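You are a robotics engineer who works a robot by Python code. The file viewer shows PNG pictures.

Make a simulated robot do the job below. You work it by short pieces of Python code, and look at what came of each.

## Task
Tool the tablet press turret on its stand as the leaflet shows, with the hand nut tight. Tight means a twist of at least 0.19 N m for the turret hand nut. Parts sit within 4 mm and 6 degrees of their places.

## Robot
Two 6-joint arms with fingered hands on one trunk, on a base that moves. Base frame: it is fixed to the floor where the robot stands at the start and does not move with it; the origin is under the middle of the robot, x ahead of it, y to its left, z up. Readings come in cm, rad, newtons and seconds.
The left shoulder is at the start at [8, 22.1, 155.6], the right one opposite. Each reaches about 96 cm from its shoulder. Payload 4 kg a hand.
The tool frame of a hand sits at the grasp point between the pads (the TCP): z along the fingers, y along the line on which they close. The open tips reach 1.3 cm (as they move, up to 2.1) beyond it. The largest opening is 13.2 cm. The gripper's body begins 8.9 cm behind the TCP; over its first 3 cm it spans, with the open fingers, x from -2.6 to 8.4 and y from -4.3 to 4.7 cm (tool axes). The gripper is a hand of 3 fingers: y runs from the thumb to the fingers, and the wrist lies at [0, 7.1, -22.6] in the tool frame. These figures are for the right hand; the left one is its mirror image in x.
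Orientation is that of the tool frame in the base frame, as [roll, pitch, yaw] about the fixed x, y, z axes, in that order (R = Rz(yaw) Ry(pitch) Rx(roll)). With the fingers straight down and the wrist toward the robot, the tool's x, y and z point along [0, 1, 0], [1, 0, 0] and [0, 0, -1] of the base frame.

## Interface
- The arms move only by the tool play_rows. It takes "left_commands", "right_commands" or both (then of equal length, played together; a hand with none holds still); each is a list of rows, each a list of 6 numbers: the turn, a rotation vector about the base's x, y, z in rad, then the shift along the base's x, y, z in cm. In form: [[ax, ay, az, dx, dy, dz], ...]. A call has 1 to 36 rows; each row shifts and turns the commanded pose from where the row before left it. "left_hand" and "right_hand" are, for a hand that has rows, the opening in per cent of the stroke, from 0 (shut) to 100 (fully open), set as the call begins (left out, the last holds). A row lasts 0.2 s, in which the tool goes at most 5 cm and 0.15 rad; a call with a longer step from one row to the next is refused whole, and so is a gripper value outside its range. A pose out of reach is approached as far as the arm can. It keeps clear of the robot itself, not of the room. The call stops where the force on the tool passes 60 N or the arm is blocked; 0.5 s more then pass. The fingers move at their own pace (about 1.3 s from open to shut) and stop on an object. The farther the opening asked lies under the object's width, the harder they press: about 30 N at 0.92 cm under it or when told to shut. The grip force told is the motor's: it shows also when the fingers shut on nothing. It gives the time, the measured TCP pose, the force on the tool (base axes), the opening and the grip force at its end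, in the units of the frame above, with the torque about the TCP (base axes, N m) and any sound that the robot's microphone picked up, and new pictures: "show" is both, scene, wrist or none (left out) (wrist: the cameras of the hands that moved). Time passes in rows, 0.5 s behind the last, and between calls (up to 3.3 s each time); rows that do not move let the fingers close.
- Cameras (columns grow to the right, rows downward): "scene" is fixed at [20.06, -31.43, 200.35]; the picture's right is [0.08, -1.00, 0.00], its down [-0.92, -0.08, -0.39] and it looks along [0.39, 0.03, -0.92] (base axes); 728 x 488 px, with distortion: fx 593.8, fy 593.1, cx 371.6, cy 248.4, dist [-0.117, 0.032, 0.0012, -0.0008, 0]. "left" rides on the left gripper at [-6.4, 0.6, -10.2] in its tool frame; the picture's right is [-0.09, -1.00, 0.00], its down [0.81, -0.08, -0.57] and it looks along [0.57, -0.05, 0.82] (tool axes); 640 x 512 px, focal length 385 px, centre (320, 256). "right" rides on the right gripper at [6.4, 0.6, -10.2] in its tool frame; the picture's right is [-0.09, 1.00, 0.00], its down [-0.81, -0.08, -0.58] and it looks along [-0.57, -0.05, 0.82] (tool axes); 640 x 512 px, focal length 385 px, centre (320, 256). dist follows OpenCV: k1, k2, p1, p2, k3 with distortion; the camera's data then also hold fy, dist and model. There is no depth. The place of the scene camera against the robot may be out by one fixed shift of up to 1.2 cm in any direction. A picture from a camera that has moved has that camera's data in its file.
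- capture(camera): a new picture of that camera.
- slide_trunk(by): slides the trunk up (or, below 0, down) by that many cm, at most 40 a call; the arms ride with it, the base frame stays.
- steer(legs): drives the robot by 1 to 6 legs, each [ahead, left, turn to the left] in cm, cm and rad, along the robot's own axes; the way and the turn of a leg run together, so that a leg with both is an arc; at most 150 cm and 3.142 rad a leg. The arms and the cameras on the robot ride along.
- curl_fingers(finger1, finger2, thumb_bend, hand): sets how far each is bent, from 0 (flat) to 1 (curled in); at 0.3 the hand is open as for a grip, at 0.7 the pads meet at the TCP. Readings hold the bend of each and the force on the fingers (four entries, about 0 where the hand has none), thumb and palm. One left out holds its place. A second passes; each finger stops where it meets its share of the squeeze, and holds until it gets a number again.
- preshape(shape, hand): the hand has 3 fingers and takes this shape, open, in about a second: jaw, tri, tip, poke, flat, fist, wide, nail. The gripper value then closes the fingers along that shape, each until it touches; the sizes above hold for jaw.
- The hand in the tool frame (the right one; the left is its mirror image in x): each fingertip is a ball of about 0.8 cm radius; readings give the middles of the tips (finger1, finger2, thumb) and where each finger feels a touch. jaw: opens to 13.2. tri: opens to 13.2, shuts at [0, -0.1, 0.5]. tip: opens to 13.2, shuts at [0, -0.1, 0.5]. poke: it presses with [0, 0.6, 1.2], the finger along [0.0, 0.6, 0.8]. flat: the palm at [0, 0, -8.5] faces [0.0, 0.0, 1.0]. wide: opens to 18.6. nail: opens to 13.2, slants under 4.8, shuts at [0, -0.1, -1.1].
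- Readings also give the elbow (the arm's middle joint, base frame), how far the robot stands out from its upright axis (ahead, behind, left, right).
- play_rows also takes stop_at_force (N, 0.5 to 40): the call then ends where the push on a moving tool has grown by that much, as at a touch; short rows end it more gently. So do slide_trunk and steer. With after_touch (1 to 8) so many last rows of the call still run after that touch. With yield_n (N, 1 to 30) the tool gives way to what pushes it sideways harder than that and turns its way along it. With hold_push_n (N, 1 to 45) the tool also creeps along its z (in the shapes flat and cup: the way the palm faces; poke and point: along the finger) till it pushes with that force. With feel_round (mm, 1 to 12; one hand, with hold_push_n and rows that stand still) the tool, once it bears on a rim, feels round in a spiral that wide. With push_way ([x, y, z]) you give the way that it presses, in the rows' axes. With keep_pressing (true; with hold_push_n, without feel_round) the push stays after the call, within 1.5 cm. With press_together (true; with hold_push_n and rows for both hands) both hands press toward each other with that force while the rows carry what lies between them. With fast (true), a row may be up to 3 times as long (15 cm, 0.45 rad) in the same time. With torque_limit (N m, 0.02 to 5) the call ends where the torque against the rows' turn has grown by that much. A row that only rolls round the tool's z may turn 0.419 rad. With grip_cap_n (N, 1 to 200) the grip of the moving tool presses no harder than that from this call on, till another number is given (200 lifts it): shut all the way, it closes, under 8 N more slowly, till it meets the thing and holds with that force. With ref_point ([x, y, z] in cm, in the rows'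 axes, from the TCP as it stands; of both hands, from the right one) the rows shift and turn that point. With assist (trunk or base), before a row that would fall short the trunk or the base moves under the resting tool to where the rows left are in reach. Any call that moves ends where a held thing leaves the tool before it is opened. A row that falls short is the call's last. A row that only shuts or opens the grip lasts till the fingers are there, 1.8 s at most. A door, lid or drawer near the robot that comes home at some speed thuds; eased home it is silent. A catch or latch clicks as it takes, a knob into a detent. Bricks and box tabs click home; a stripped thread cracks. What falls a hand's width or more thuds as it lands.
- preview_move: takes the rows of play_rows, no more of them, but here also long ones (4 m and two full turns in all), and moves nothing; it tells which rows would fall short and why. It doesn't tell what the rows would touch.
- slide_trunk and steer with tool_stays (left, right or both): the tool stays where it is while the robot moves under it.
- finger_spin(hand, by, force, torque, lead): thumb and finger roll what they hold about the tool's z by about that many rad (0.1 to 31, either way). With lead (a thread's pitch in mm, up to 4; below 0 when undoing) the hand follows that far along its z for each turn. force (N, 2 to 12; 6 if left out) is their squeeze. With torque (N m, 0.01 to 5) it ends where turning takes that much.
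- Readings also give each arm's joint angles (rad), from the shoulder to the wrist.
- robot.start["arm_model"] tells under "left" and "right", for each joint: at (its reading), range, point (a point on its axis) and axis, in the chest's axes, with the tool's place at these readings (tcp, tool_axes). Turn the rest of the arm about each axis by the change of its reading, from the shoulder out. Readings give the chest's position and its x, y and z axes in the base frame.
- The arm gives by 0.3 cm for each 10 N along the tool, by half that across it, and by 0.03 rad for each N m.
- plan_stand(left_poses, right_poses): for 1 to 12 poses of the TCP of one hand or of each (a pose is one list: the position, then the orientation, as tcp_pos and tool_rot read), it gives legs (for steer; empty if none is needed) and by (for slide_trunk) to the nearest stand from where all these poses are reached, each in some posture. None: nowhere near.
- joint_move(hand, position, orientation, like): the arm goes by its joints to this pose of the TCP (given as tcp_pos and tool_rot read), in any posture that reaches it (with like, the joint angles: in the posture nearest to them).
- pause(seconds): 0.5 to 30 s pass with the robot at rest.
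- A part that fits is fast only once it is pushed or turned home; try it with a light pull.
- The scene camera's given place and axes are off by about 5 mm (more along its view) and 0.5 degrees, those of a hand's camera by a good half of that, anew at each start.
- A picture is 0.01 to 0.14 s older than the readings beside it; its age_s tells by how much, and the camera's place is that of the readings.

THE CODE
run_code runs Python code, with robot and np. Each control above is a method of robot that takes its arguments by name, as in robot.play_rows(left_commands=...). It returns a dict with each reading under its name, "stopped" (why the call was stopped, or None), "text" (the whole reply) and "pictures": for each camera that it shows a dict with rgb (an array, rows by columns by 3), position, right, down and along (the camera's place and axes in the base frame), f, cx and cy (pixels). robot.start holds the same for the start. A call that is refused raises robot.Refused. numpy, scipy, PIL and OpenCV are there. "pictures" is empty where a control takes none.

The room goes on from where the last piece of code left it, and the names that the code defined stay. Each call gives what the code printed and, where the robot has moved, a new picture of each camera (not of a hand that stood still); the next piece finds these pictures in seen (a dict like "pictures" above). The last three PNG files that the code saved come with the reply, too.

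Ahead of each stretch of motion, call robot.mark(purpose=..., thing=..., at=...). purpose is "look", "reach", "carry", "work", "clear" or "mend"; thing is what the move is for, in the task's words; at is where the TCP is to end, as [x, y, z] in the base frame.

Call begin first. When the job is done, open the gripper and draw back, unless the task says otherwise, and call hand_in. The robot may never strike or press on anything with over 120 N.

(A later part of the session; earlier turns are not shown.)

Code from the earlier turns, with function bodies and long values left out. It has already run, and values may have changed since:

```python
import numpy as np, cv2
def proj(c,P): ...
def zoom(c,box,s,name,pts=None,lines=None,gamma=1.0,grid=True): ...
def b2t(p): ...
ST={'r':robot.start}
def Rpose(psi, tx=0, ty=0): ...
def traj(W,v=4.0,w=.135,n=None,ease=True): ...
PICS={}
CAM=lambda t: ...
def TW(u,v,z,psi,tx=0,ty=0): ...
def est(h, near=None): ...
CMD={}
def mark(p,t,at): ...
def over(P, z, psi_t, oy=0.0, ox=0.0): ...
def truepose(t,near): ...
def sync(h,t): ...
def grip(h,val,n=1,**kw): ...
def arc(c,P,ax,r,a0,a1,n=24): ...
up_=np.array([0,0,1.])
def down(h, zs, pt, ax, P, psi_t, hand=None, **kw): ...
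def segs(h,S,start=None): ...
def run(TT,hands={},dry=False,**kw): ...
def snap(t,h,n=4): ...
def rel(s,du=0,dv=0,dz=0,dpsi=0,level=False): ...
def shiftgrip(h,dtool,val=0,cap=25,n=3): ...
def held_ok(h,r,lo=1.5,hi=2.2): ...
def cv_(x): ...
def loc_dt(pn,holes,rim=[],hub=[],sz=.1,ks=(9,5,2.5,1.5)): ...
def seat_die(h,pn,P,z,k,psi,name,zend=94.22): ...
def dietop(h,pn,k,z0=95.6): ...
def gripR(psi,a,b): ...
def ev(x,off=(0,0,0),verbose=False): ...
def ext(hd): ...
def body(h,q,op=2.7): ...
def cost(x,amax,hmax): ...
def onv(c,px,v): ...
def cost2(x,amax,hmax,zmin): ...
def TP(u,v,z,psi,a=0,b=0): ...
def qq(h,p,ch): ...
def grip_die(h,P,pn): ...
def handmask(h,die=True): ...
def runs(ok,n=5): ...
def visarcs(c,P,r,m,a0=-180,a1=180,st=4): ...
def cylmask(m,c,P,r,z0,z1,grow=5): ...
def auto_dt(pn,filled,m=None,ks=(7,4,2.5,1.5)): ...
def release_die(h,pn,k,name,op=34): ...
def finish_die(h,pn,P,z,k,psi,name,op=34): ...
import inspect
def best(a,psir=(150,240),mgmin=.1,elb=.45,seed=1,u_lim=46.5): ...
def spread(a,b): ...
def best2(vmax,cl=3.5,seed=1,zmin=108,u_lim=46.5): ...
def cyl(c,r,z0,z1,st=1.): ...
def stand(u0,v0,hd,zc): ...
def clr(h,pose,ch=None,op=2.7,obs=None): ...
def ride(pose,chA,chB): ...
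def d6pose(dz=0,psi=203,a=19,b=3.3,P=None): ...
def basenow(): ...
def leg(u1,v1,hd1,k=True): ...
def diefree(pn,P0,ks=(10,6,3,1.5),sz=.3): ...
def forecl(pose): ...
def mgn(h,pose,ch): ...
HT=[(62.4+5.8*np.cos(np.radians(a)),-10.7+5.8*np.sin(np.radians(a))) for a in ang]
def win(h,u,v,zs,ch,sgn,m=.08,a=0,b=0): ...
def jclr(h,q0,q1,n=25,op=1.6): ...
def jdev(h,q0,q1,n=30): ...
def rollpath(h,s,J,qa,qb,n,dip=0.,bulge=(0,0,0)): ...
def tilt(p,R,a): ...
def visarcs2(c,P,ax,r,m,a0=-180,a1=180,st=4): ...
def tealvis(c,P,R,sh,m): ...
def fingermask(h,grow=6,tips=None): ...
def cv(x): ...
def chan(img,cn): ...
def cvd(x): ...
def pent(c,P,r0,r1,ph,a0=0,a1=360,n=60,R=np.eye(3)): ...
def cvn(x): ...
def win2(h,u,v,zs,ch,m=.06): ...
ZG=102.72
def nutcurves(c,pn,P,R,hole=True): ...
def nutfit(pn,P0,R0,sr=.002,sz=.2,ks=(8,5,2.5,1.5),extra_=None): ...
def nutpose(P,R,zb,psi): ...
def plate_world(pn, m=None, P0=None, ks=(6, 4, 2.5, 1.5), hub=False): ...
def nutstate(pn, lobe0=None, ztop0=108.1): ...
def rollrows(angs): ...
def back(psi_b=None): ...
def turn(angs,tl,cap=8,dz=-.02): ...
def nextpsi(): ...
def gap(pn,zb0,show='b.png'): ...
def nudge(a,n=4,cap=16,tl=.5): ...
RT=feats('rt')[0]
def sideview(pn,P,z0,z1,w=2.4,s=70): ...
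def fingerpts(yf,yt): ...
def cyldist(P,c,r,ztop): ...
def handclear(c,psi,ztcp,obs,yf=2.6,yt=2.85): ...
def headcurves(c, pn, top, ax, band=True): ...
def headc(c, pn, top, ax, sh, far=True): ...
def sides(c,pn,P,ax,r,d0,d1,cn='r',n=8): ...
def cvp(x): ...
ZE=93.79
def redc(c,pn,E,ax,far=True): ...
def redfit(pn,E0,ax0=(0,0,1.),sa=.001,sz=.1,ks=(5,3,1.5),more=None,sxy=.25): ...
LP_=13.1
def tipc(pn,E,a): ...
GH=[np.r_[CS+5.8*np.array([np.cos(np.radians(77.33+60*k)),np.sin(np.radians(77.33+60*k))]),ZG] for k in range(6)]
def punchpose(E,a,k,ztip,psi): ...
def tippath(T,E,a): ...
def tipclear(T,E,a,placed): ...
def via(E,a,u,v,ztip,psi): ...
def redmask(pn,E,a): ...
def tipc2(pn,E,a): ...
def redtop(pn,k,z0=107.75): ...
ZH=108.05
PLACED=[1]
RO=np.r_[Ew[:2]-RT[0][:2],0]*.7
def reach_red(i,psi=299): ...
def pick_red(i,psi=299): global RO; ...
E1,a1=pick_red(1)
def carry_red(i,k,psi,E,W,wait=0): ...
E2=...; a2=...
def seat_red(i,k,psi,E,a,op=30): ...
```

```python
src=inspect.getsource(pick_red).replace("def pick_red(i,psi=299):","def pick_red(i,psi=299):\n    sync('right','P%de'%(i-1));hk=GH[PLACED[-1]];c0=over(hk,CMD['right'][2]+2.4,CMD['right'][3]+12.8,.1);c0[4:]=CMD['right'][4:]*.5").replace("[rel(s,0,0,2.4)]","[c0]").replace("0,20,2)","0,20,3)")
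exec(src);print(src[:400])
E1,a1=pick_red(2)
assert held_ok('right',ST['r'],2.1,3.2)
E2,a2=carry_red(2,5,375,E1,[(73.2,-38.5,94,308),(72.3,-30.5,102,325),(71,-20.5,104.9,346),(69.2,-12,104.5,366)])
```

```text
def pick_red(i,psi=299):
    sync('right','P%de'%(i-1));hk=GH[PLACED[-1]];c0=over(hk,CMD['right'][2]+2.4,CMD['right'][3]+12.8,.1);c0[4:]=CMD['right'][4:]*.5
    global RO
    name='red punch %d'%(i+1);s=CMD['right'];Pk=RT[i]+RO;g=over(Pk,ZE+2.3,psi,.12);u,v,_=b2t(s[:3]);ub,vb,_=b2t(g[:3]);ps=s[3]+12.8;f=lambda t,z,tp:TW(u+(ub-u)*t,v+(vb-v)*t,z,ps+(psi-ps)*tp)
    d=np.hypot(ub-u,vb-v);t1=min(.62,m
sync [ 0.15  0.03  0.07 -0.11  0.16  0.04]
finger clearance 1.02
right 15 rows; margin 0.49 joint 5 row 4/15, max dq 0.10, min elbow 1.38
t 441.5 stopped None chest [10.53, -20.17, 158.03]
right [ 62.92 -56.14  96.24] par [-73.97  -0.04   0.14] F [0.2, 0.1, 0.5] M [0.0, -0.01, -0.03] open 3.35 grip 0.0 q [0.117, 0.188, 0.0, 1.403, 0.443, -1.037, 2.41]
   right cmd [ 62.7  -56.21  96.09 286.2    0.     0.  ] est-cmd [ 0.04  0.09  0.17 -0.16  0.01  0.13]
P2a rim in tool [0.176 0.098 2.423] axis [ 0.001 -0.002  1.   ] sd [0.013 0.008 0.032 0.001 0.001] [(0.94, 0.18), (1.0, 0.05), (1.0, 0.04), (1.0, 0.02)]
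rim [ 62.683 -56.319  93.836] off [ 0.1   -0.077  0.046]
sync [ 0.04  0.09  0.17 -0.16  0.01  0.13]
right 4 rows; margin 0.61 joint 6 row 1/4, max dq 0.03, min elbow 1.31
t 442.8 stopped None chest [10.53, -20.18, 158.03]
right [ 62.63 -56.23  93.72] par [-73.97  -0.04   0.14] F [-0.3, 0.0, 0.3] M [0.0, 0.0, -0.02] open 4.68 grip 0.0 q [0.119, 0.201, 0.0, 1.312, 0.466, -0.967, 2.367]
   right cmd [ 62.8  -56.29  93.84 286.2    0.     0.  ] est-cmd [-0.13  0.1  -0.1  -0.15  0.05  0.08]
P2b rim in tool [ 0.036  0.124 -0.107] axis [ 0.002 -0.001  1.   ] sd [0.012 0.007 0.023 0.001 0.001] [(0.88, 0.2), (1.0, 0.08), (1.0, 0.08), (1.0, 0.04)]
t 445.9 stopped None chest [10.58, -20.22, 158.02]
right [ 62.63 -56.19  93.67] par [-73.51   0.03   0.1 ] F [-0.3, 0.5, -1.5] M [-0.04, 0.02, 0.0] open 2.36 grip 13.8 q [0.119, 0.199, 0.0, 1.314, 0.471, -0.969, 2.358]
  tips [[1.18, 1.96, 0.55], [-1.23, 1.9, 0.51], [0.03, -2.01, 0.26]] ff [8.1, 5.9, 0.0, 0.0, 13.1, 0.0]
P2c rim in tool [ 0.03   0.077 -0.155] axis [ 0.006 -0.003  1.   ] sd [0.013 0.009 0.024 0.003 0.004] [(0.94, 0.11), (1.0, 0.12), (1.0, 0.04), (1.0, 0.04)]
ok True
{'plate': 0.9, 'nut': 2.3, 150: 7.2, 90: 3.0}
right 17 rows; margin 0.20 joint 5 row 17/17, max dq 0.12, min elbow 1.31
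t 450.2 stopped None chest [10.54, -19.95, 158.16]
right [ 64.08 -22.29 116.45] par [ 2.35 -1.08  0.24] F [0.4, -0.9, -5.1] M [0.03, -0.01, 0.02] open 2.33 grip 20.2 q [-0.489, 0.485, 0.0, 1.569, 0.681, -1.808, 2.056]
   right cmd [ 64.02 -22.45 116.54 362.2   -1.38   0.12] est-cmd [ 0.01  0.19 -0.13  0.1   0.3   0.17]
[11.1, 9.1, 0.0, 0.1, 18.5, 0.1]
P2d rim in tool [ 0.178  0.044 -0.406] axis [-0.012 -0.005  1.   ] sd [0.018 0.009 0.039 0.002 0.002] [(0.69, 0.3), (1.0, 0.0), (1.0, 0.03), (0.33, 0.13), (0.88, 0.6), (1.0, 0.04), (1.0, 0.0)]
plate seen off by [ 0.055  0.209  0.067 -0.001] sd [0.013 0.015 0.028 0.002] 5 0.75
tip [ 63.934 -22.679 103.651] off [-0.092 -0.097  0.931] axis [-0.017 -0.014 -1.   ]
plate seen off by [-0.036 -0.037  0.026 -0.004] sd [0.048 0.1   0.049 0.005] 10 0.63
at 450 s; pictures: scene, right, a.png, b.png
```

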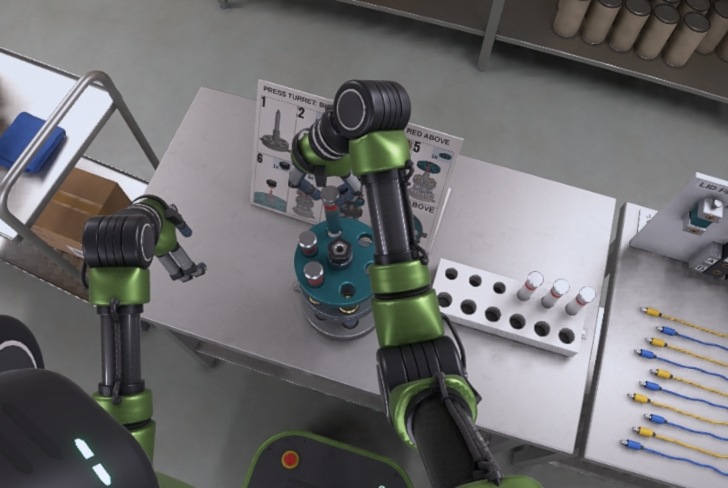

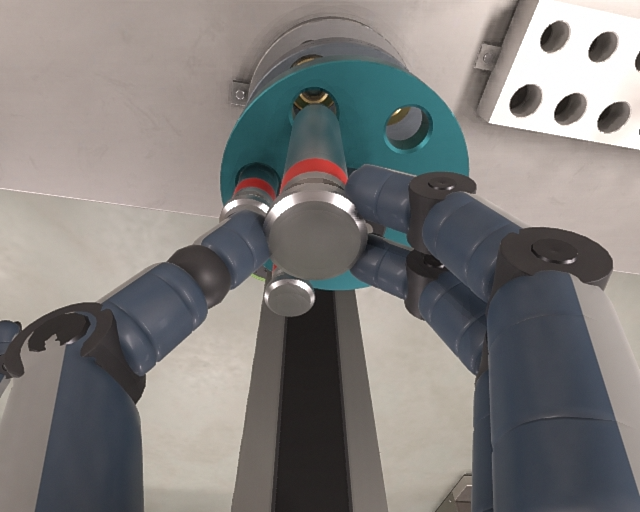

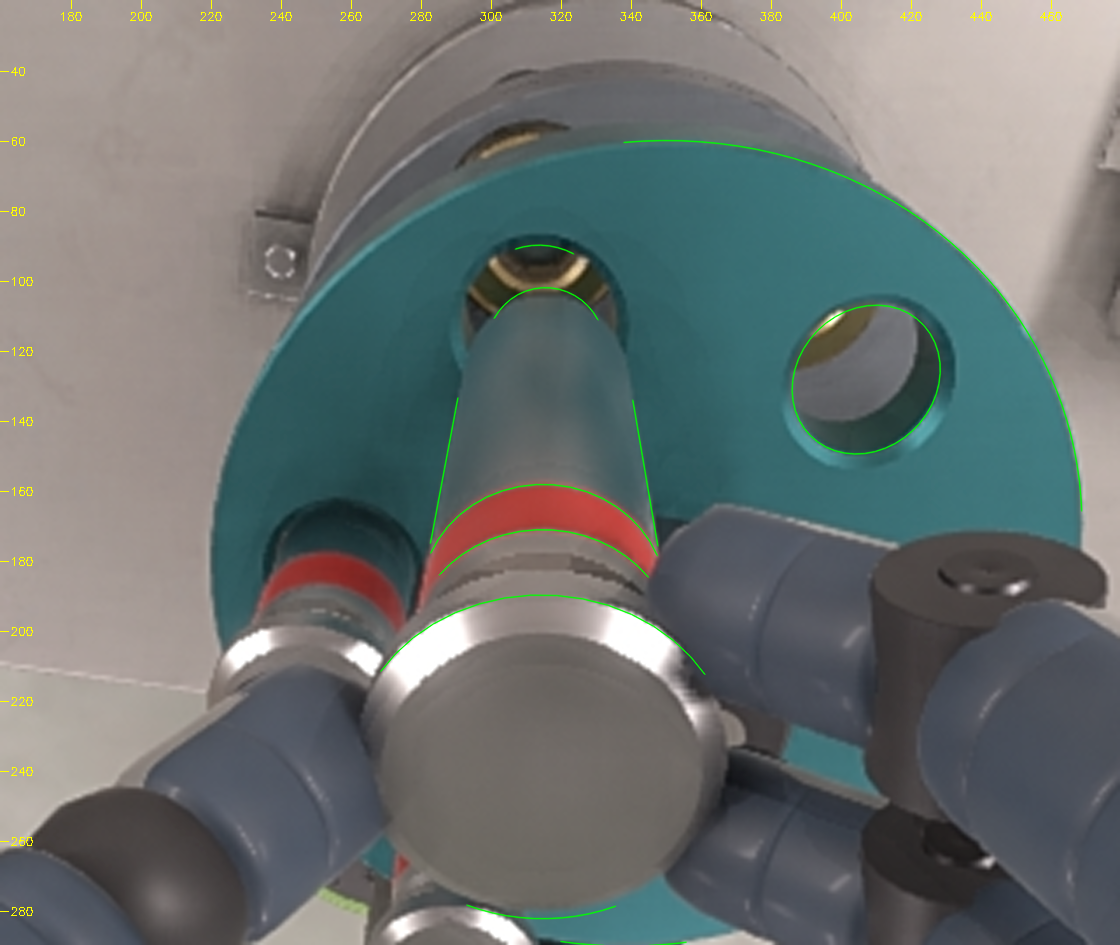

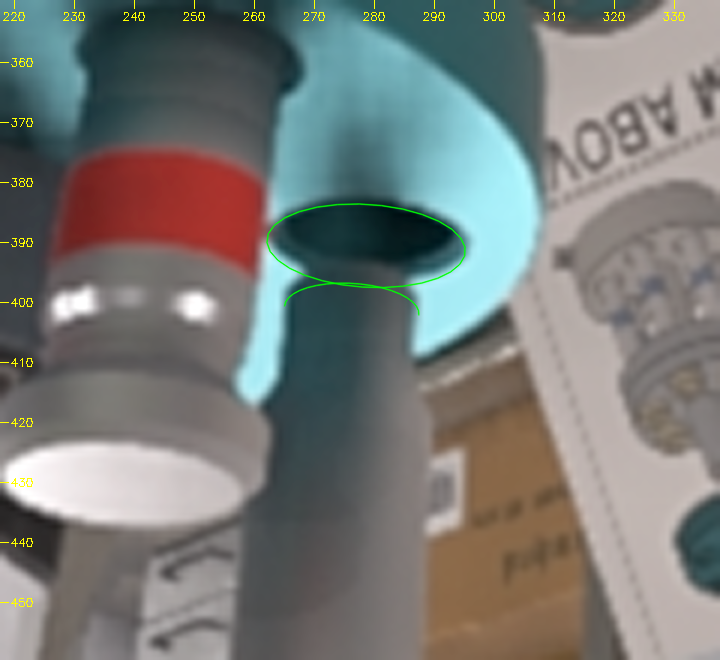

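```python
_redc=redc
def redfit_held(pn,E,a):
    global redc
    redc=lambda c,pn,E,ax,far=False:_redc(c,pn,E,ax,False)
    try: return redfit(pn,E,a,sa=.02,more=tipc,sz=.015)
    finally: redc=_redc
E2,a2,L=redfit_held('P2d',[0.03,.06,E1[2]+.03],[0,-.01,1.])
e_=truepose('P2d',362);R_=Rpose(*e_[3:]);tipw=e_[:3]+R_@(E2+a2*LP_);print('off',tipw-GH[5],'axis',R_@a2)
src=inspect.getsource(carry_red).replace("E,a,L=redfit(pn,E,a,sa=.02,more=tipc,sz=.07)","E,a,L=redfit_held(pn,E+[0,0,.03],a)");exec(src)
assert np.abs(tipw-GH[5])[:2].max()<.4
seat_red(2,5,375,E2,a2,op=30)
```

```text
P2d rim in tool [ 0.058  0.028 -0.129] axis [-0.004 -0.004  1.   ] sd [0.008 0.008 0.015 0.002 0.002] [(0.75, 0.25), (1.0, 0.13), (1.0, 0.04), (0.88, 0.73), (1.0, 0.33), (1.0, 0.3)]
off [-0.104 -0.107  0.652] axis [-0.009 -0.015 -1.   ]
sync [-0.04 -0.02 -0.2   0.1   0.3   0.17]
margin 0.21 joint 5 row 1/21, max dq 0.01, min elbow 1.41
t 454.8 stopped None chest [10.44, -19.97, 158.15]
right [ 63.94 -22.63 107.68] par [ 2.46 -0.36 -0.42] F [-0.2, 0.1, -0.8] M [0.0, 0.02, 0.0] open 2.32 grip 19.4 q [-0.483, 0.412, 0.0, 1.421, 0.668, -1.627, 1.904]
  est-cmd [-0.03 -0.02  0.19  0.21 -0.24 -0.16] point at [ 64.033 -22.656  94.692]
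[11.9, 8.7, 0.0, 0.0, 18.6, 0.0]
t 456.6 stopped None chest [10.43, -19.98, 158.14]
right [ 63.95 -22.68 107.64] par [ 2.35 -0.42 -0.42] F [-0.6, 0.1, -0.2] M [0.0, -0.01, 0.01] open 3.91 grip 0.1 q [-0.482, 0.412, 0.0, 1.419, 0.668, -1.627, 1.904]
  tips [[1.2, 2.83, 0.63], [-1.24, 2.67, 0.58], [-0.01, -2.81, 0.42]] ff [0.0, 0.0, 0.0, 0.0, 0.0, 0.0]
P2e rim in tool [ 0.063 -0.023 -0.266] axis [-0.001 -0.009  1.   ] sd [0.014 0.007 0.026 0.003 0.003] [(1.0, 0.04), (1.0, 0.24), (1.0, 0.04), (1.0, 0.03)]
plate seen off by [ 0.015  0.025 -0.01   0.   ] sd [0.065 0.086 0.205 0.003] 1 1.0
rim at [ 63.997 -22.621 107.902] off [-0.03  -0.039]
seated True
at 457 s; pictures: scene, right, a.png
```

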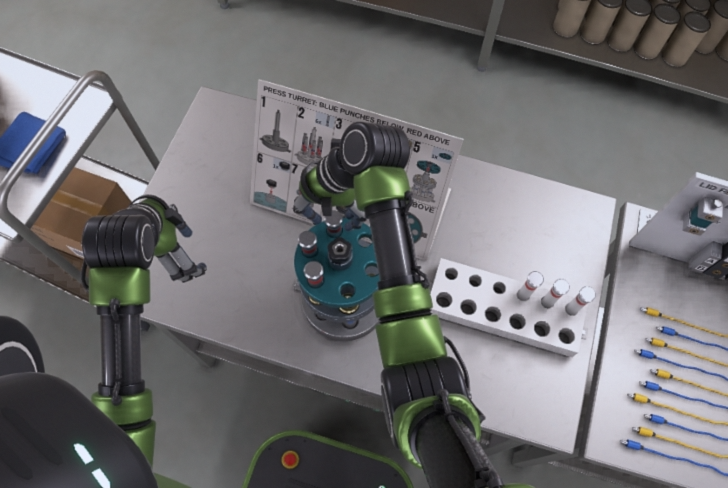

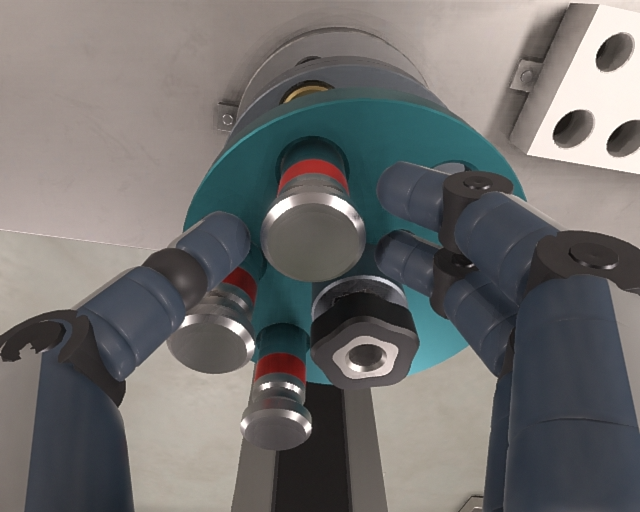

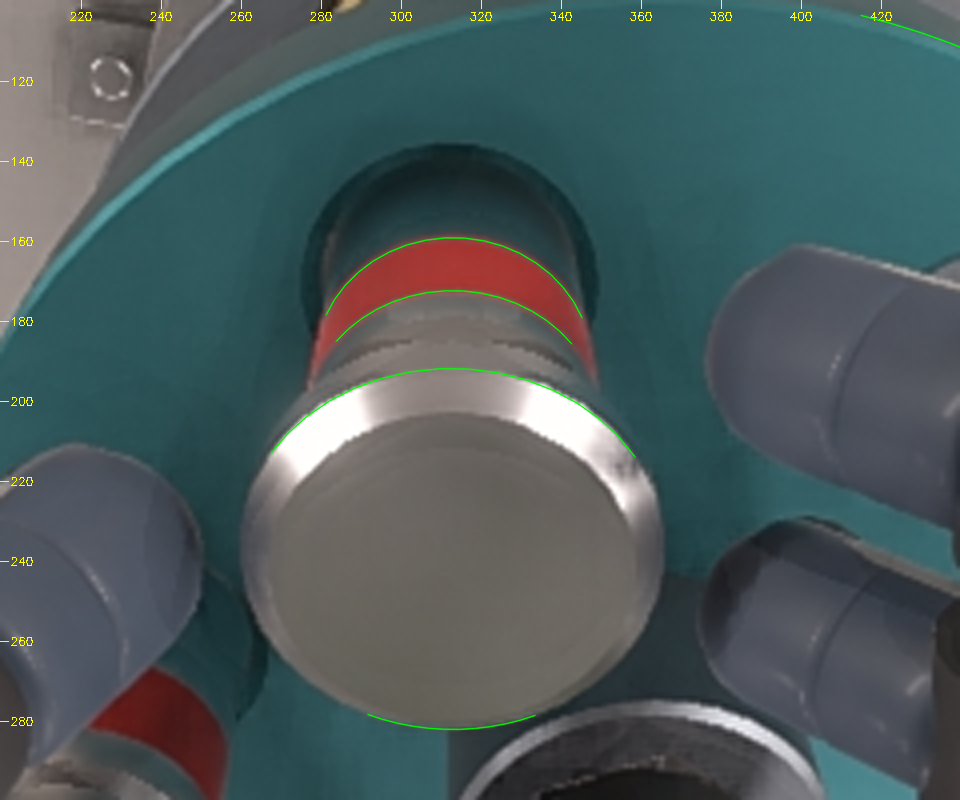

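```python
E1,a1=pick_red(3)
assert held_ok('right',ST['r'],2.1,3.2)
E2,a2=carry_red(3,2,335,E1,[(72,-43.5,94,303),(67.5,-35,101.8,313),(62,-24.8,104.9,325),(58.6,-17.2,104.5,333)])
```

```text
sync [-0.03 -0.09  0.16  0.16 -0.29 -0.14]
finger clearance 0.98
right 16 rows; margin 0.33 joint 5 row 3/16, max dq 0.10, min elbow 1.34
t 461.0 stopped None chest [10.49, -20.1, 158.04]
right [ 61.66 -61.18  96.03] par [-73.85  -0.06   0.02] F [0.1, -0.2, -0.2] M [-0.04, -0.02, -0.03] open 3.91 grip 0.1 q [0.229, 0.215, 0.0, 1.361, 0.506, -1.072, 2.286]
   right cmd [ 61.54 -61.3   96.09 286.2    0.     0.  ] est-cmd [ 0.04  0.18 -0.13 -0.05 -0.09 -0.03]
P3a rim in tool [0.17  0.164 2.168] axis [-0.001  0.     1.   ] sd [0.013 0.007 0.031 0.001 0.001] [(0.88, 0.23), (1.0, 0.07), (1.0, 0.05), (1.0, 0.06)]
rim [ 61.471 -61.325  93.791] off [0.044 0.005 0.001]
sync [ 0.04  0.18 -0.13 -0.05 -0.09 -0.03]
right 3 rows; margin 0.74 joint 6 row 1/3, max dq 0.04, min elbow 1.27
t 462.0 stopped None chest [10.49, -20.11, 158.04]
right [ 61.65 -61.37  94.04] par [-73.85   0.05   0.05] F [0.7, 0.0, -0.1] M [0.0, 0.02, 0.01] open 4.73 grip 0.1 q [0.232, 0.225, 0.0, 1.288, 0.525, -1.018, 2.246]
   right cmd [ 61.59 -61.29  93.79 286.2    0.     0.  ] est-cmd [-0.03 -0.03  0.24 -0.05 -0.01 -0.01]
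P3b rim in tool [0.005 0.119 0.114] axis [ 0. -0.  1.] sd [0.012 0.007 0.024 0.001 0.001] [(0.81, 0.16), (1.0, 0.07), (1.0, 0.07), (1.0, 0.02)]
t 463.4 stopped None chest [10.48, -20.1, 158.03]
right [ 61.7  -61.39  93.69] par [-73.85   0.05   0.05] F [-0.3, -0.2, -0.2] M [-0.01, 0.05, -0.01] open 2.48 grip 20.0 q [0.232, 0.225, 0.0, 1.281, 0.527, -1.012, 2.243]
  tips [[1.16, 1.89, 0.58], [-1.21, 1.86, 0.49], [-0.06, -2.13, 0.22]] ff [5.7, 4.1, 0.0, 0.1, 9.1, 0.1]
P3c rim in tool [ 0.004 -0.008 -0.109] axis [0.005 0.003 1.   ] sd [0.013 0.009 0.024 0.003 0.004] [(0.94, 0.06), (1.0, 0.21), (1.0, 0.04), (1.0, 0.12)]
ok True
{'plate': 0.9, 'nut': 2.3, 150: 3.0, 90: 7.2, 30: 8.8}
right 18 rows; margin 0.29 joint 5 row 14/18, max dq 0.10, min elbow 1.26
t 468.3 stopped None chest [10.35, -20.02, 158.03]
right [ 53.   -25.96 116.58] par [-37.98  -0.65   1.09] F [-0.1, 0.0, -5.6] M [0.01, 0.0, 0.02] open 2.33 grip 20.3 q [-0.541, 0.122, 0.0, 2.11, 0.358, -1.639, 2.695]
   right cmd [ 53.04 -25.93 116.59 322.2   -0.98   0.98] est-cmd [-0.12  0.03  0.05 -0.07  0.4   0.05]
[10.6, 8.0, 0.0, 0.0, 17.2, 0.0]
P3d rim in tool [ 0.044  0.004 -0.082] axis [ 0.001 -0.007  1.   ] sd [0.008 0.008 0.015 0.002 0.002] [(0.88, 0.13), (1.0, 0.04), (1.0, 0.16), (0.56, 0.53), (0.3, 0.75), (0.9, 0.37)]
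plate seen off by [0.039 0.102 0.176 0.004] sd [0.013 0.015 0.021 0.003] 6 0.93
tip [ 52.743 -26.096 103.444] off [-0.21  -0.059  0.724] axis [-0.013 -0.005 -1.   ]
plate seen off by [ 0.097 -0.297 -0.103  0.001] sd [0.044 0.095 0.046 0.003] 10 0.61
at 468 s; pictures: scene, right, a.png, b.png
```

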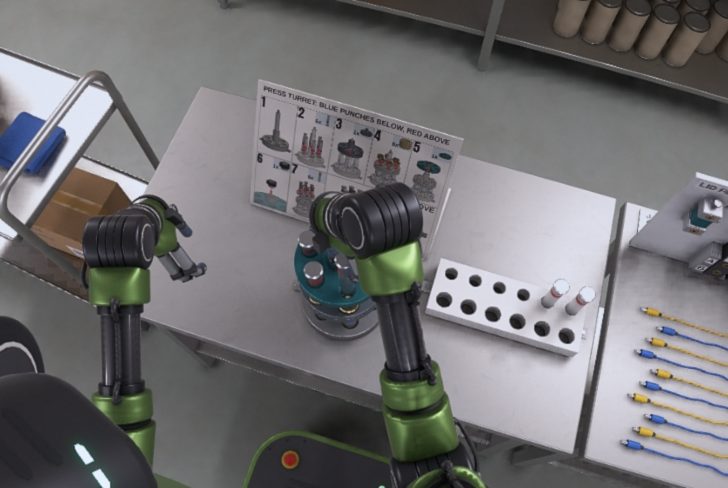

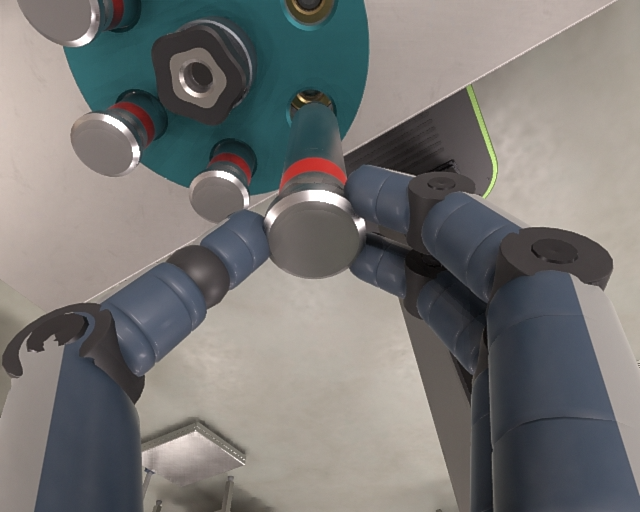

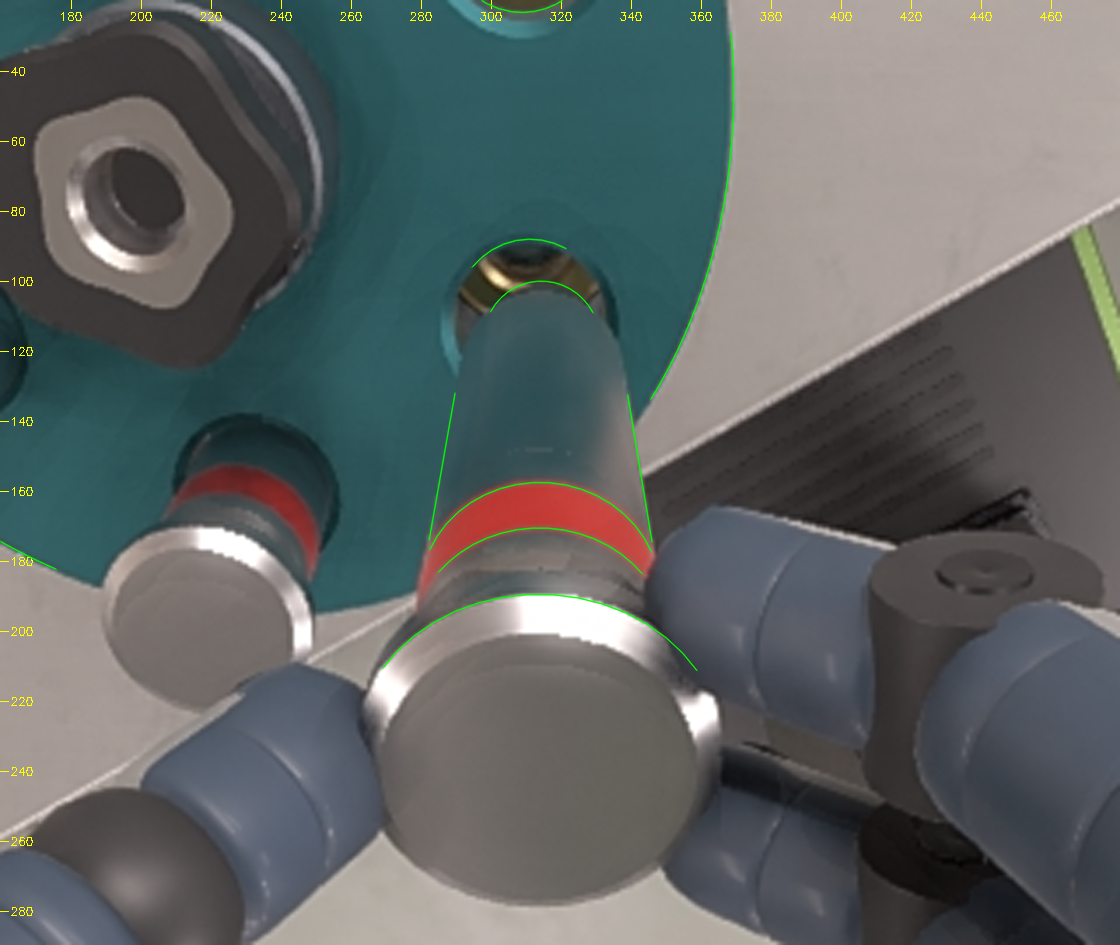

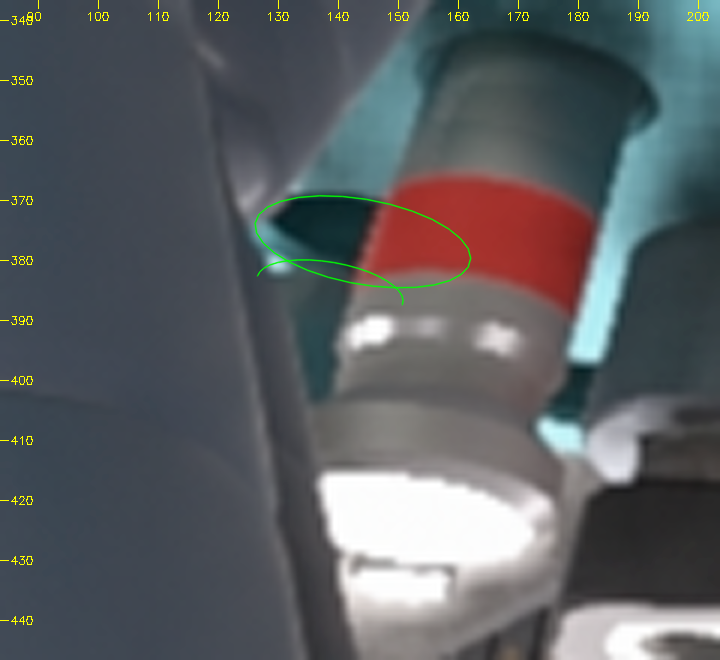

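```python
ok=seat_red(3,2,335,E2,a2,op=28)
```

```text
sync [-0.16 -0.08 -0.13 -0.07  0.4   0.05]
margin 0.33 joint 6 row 1/21, max dq 0.02, min elbow 1.95
t 472.8 stopped None chest [10.35, -20.12, 158.22]
right [ 53.12 -25.92 107.85] par [-37.93  -0.78   0.17] F [-0.4, -0.5, -0.3] M [-0.01, -0.01, -0.02] open 2.33 grip 19.8 q [-0.543, 0.019, 0.0, 1.953, 0.361, -1.381, 2.597]
  est-cmd [ 0.13  0.18  0.37 -0.02 -0.33 -0.03] point at [ 53.094 -25.932  94.868]
[10.9, 8.8, 0.0, 0.1, 17.6, 0.0]
t 474.0 stopped None chest [10.33, -20.11, 158.22]
right [ 52.98 -25.97 107.66] par [-37.93  -0.78   0.17] F [-0.1, -0.1, 0.1] M [0.01, 0.03, 0.01] open 3.8 grip 0.1 q [-0.545, 0.016, 0.0, 1.951, 0.36, -1.377, 2.597]
  tips [[1.2, 2.6, 0.62], [-1.19, 2.61, 0.54], [-0.03, -2.82, 0.36]] ff [0.1, 0.0, 0.1, 0.0, 0.0, 0.0]
P3e rim in tool [-0.033  0.008 -0.256] axis [ 0.001 -0.012  1.   ] sd [0.013 0.008 0.024 0.003 0.003] [(1.0, 0.03), (1.0, 0.24), (1.0, 0.25), (1.0, 0.24)]
plate seen off by [ 0.04  -0.007  0.215  0.   ] sd [0.029 0.02  0.027 0.003] 4 0.76
rim at [ 52.79  -25.943 107.723] off [-0.163  0.094]
seated True
at 474 s; pictures: scene, right, a.png
```

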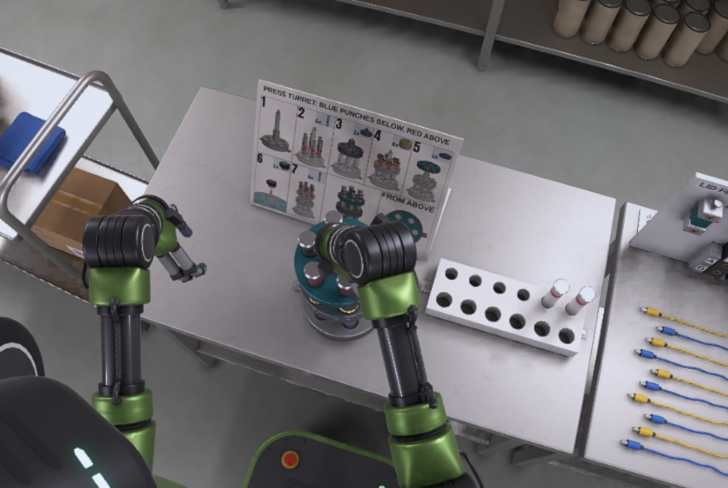

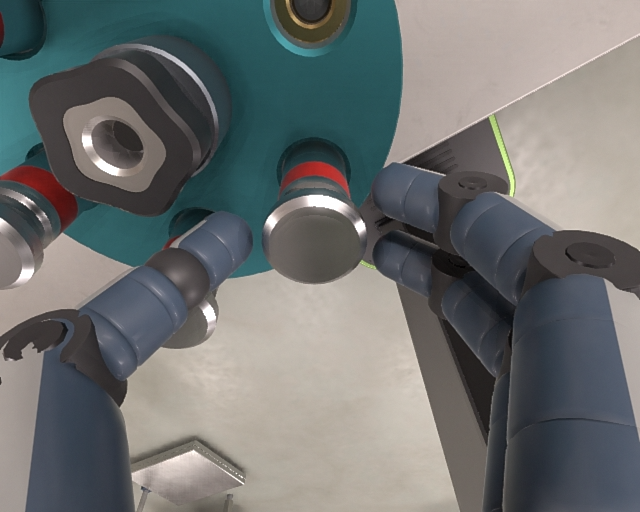

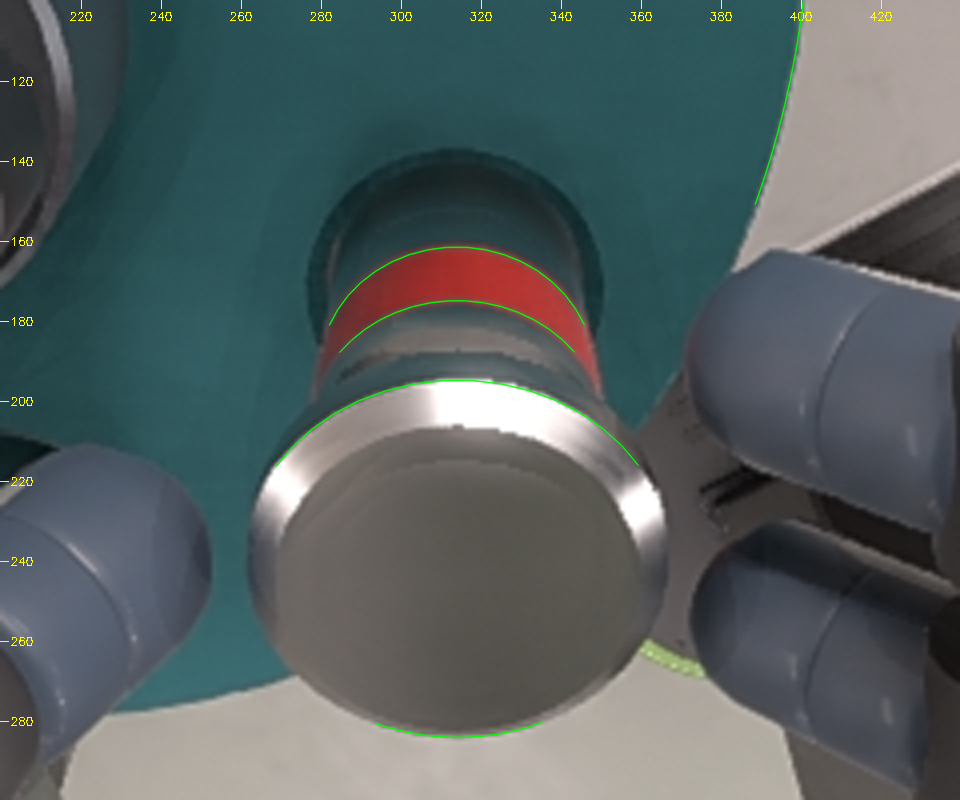

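```python
src=src.replace("a=np.array([.003,-.024,1.])","a=np.array([0,-.012,1.])").replace("E=np.array([0,.14,E[2]])","E=np.array([0.03,.06,E[2]])");exec(src)
E1,a1=pick_red(4,297)
assert held_ok('right',ST['r'],2.1,3.2)
E2,a2=carry_red(4,4,322,E1,[(73.2,-48.5,94,299),(72,-39,101.5,305),(70,-27,104.9,313),(68.2,-18,104.5,320)])
```

```text
sync [-0.1   0.05 -0.05 -0.07 -0.34 -0.02]
finger clearance 1.04
right 15 rows; margin 0.39 joint 6 row 3/15, max dq 0.13, min elbow 1.29
t 478.2 stopped None chest [10.37, -20.17, 158.15]
right [ 60.85 -66.3   96.29] par [-75.75   0.05  -0.2 ] F [0.2, -0.1, 0.7] M [0.02, 0.02, -0.02] open 3.86 grip 0.1 q [0.332, 0.255, 0.0, 1.316, 0.543, -1.101, 2.211]
   right cmd [ 60.4  -66.3   96.09 284.2    0.     0.  ] est-cmd [ 0.34  0.1   0.2   0.04  0.04 -0.09]
P4a rim in tool [0.116 0.353 2.475] axis [0.001 0.002 1.   ] sd [0.013 0.008 0.032 0.001 0.001] [(0.94, 0.19), (1.0, 0.07), (1.0, 0.04), (1.0, 0.03)]
rim [ 60.425 -66.393  93.811] off [ 0.145 -0.066  0.021]
sync [ 0.34  0.1   0.2   0.04  0.04 -0.09]
right 4 rows; margin 0.80 joint 6 row 1/4, max dq 0.03, min elbow 1.21
t 479.6 stopped None chest [10.37, -20.17, 158.15]
right [ 60.38 -66.49  93.85] par [-75.63   0.05  -0.2 ] F [-0.4, 0.4, 0.7] M [-0.01, 0.03, -0.03] open 4.77 grip 0.0 q [0.339, 0.262, 0.0, 1.23, 0.567, -1.04, 2.159]
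   right cmd [ 60.54 -66.36  93.81 284.2    0.     0.  ] est-cmd [-0.21 -0.11 -0.02  0.22  0.09 -0.14]
P4b rim in tool [-0.002  0.073 -0.019] axis [0.001 0.003 1.   ] sd [0.012 0.007 0.023 0.001 0.001] [(0.88, 0.2), (1.0, 0.15), (1.0, 0.06), (1.0, 0.03)]
t 481.5 stopped None chest [10.38, -20.18, 158.14]
right [ 60.36 -66.5   93.8 ] par [-75.63   0.02  -0.09] F [0.5, -0.5, -0.1] M [0.0, 0.07, 0.0] open 2.48 grip 14.6 q [0.339, 0.262, 0.0, 1.229, 0.567, -1.04, 2.159]
  tips [[1.16, 1.94, 0.52], [-1.12, 1.91, 0.52], [-0.02, -1.98, 0.28]] ff [6.7, 7.2, 0.1, 0.0, 13.3, 0.0]
P4c rim in tool [ 0.026  0.074 -0.07 ] axis [ 0.002 -0.003  1.   ] sd [0.013 0.011 0.024 0.003 0.005] [(0.81, 0.12), (1.0, 0.11), (1.0, 0.02), (1.0, 0.11)]
ok True
{'plate': 0.9, 'nut': 2.4, 150: 8.8, 90: 7.2, 30: 3.0, 210: 7.2}
right 18 rows; margin 0.23 joint 6 row 18/18, max dq 0.11, min elbow 1.21
t 486.5 stopped None chest [10.61, -20.09, 158.05]
right [ 62.85 -28.2  116.5 ] par [-50.76  -0.46   0.56] F [-0.2, -1.4, -5.5] M [0.06, 0.0, -0.01] open 2.32 grip 19.9 q [-0.454, 0.3, 0.0, 1.862, 0.278, -1.524, 2.775]
   right cmd [ 62.78 -28.18 116.63 309.2   -0.43   0.53] est-cmd [-0.02  0.02 -0.07  0.02  0.1  -0.09]
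[8.9, 9.7, 0.0, 0.1, 17.1, 0.0]
P4d rim in tool [ 0.081  0.073 -0.046] axis [ 0.019 -0.026  0.999] sd [0.008 0.008 0.016 0.001 0.002] [(0.94, 0.22), (1.0, 0.11), (1.0, 0.24), (1.0, 0.38), (1.0, 0.29), (1.0, 0.43)]
plate seen off by [ 0.097  0.23  -0.012 -0.   ] sd [0.033 0.013 0.038 0.003] 3 0.83
tip [ 62.978 -28.545 103.525] off [ 0.224 -0.304  0.805] axis [ 0.024 -0.004 -1.   ]
plate seen off by [ 0.118 -0.264 -0.107  0.002] sd [0.048 0.101 0.049 0.003] 10 0.59
at 487 s; pictures: scene, right, a.png, b.png
```

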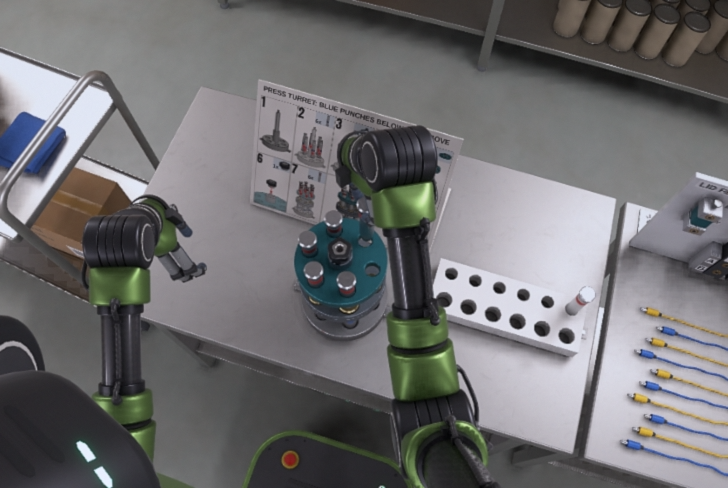

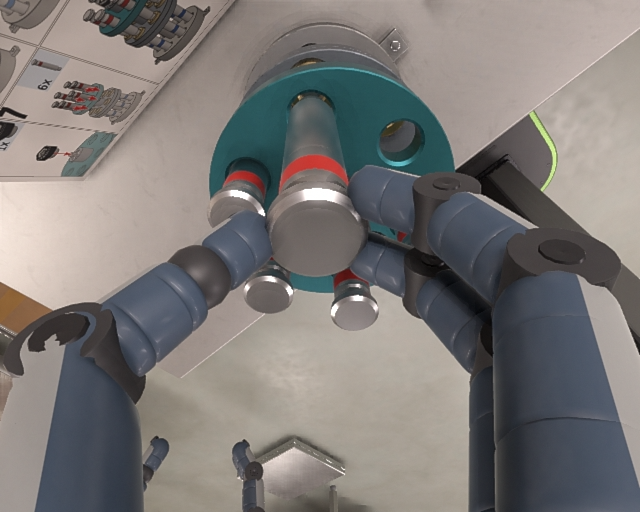

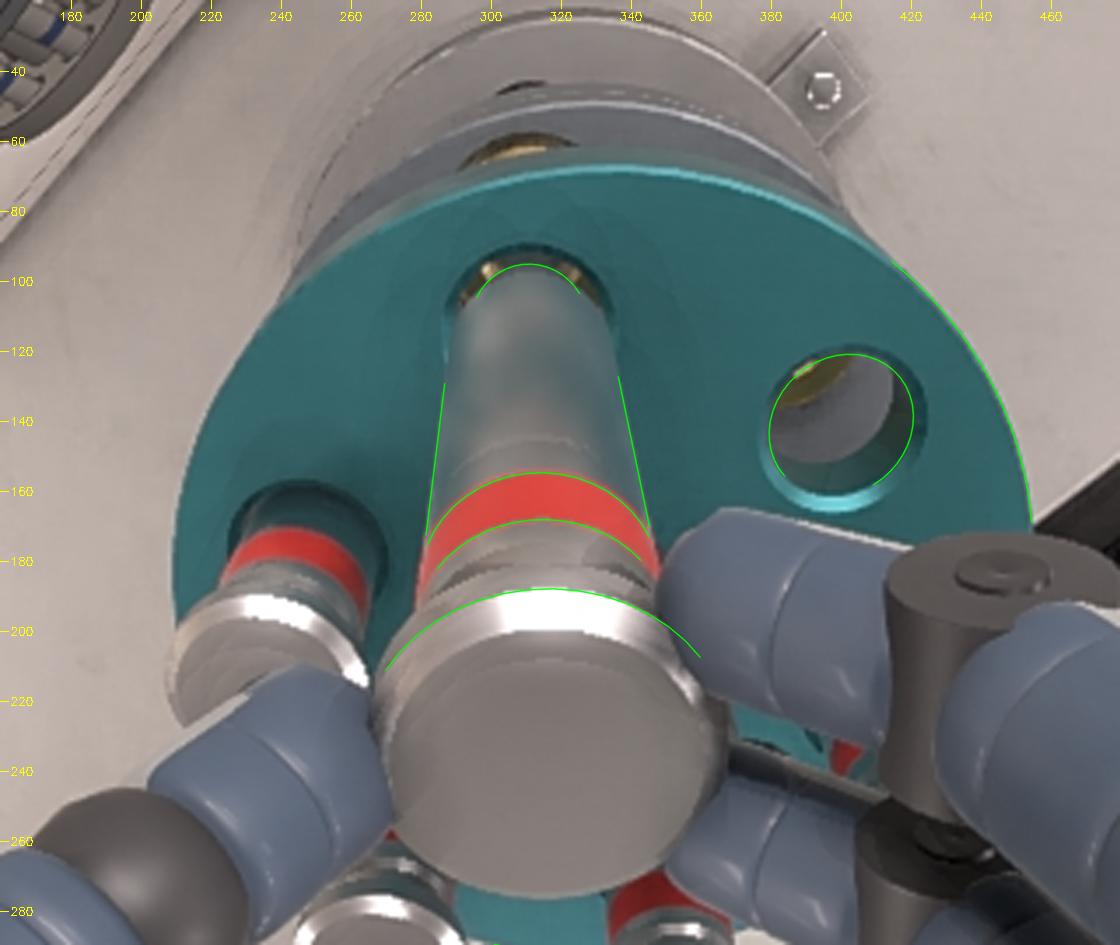

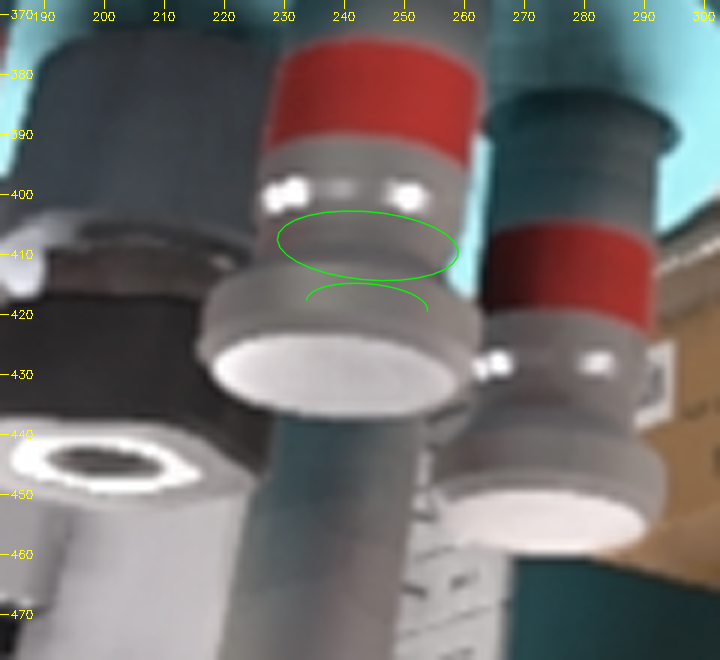

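```python
ok=seat_red(4,4,322,E2,a2,op=30)
```

```text
sync [-0.12 -0.21 -0.05  0.02  0.1  -0.09]
margin 0.23 joint 6 row 1/21, max dq 0.03, min elbow 1.68
t 491.0 stopped None chest [10.56, -20.07, 158.06]
right [ 62.87 -27.95 107.85] par [-50.87  -0.44   1.9 ] F [-1.4, -0.3, -1.0] M [0.04, -0.01, -0.02] open 2.33 grip 20.4 q [-0.457, 0.239, 0.0, 1.681, 0.288, -1.316, 2.719]
  est-cmd [ 0.06  0.17  0.28  0.01 -0.34  0.1 ] point at [ 62.794 -28.146  94.78 ]
[10.1, 10.1, 0.0, 0.0, 18.3, 0.1]
t 492.6 stopped None chest [10.51, -20.07, 158.21]
right [ 62.88 -27.98 107.85] par [-50.87  -0.48   1.95] F [0.5, 0.7, -0.9] M [-0.01, 0.03, 0.02] open 4.03 grip 0.0 q [-0.457, 0.241, 0.0, 1.679, 0.288, -1.318, 2.719]
  tips [[1.23, 2.73, 0.54], [-1.2, 2.8, 0.55], [0.04, -2.88, 0.38]] ff [0.0, 0.1, 0.0, 0.0, 0.0, 0.0]
P4e rim in tool [ 0.109  0.115 -0.067] axis [ 0.02  -0.033  0.999] sd [0.013 0.008 0.025 0.003 0.003] [(1.0, 0.02), (1.0, 0.23), (1.0, 0.04), (0.92, 0.13)]
plate seen off by [0.097 0.109 0.019 0.   ] sd [0.007 0.007 0.048 0.003] 2 1.0
rim at [ 62.712 -28.252 107.882] off [-0.043 -0.011]
seated True
at 493 s; pictures: scene, right, a.png
```

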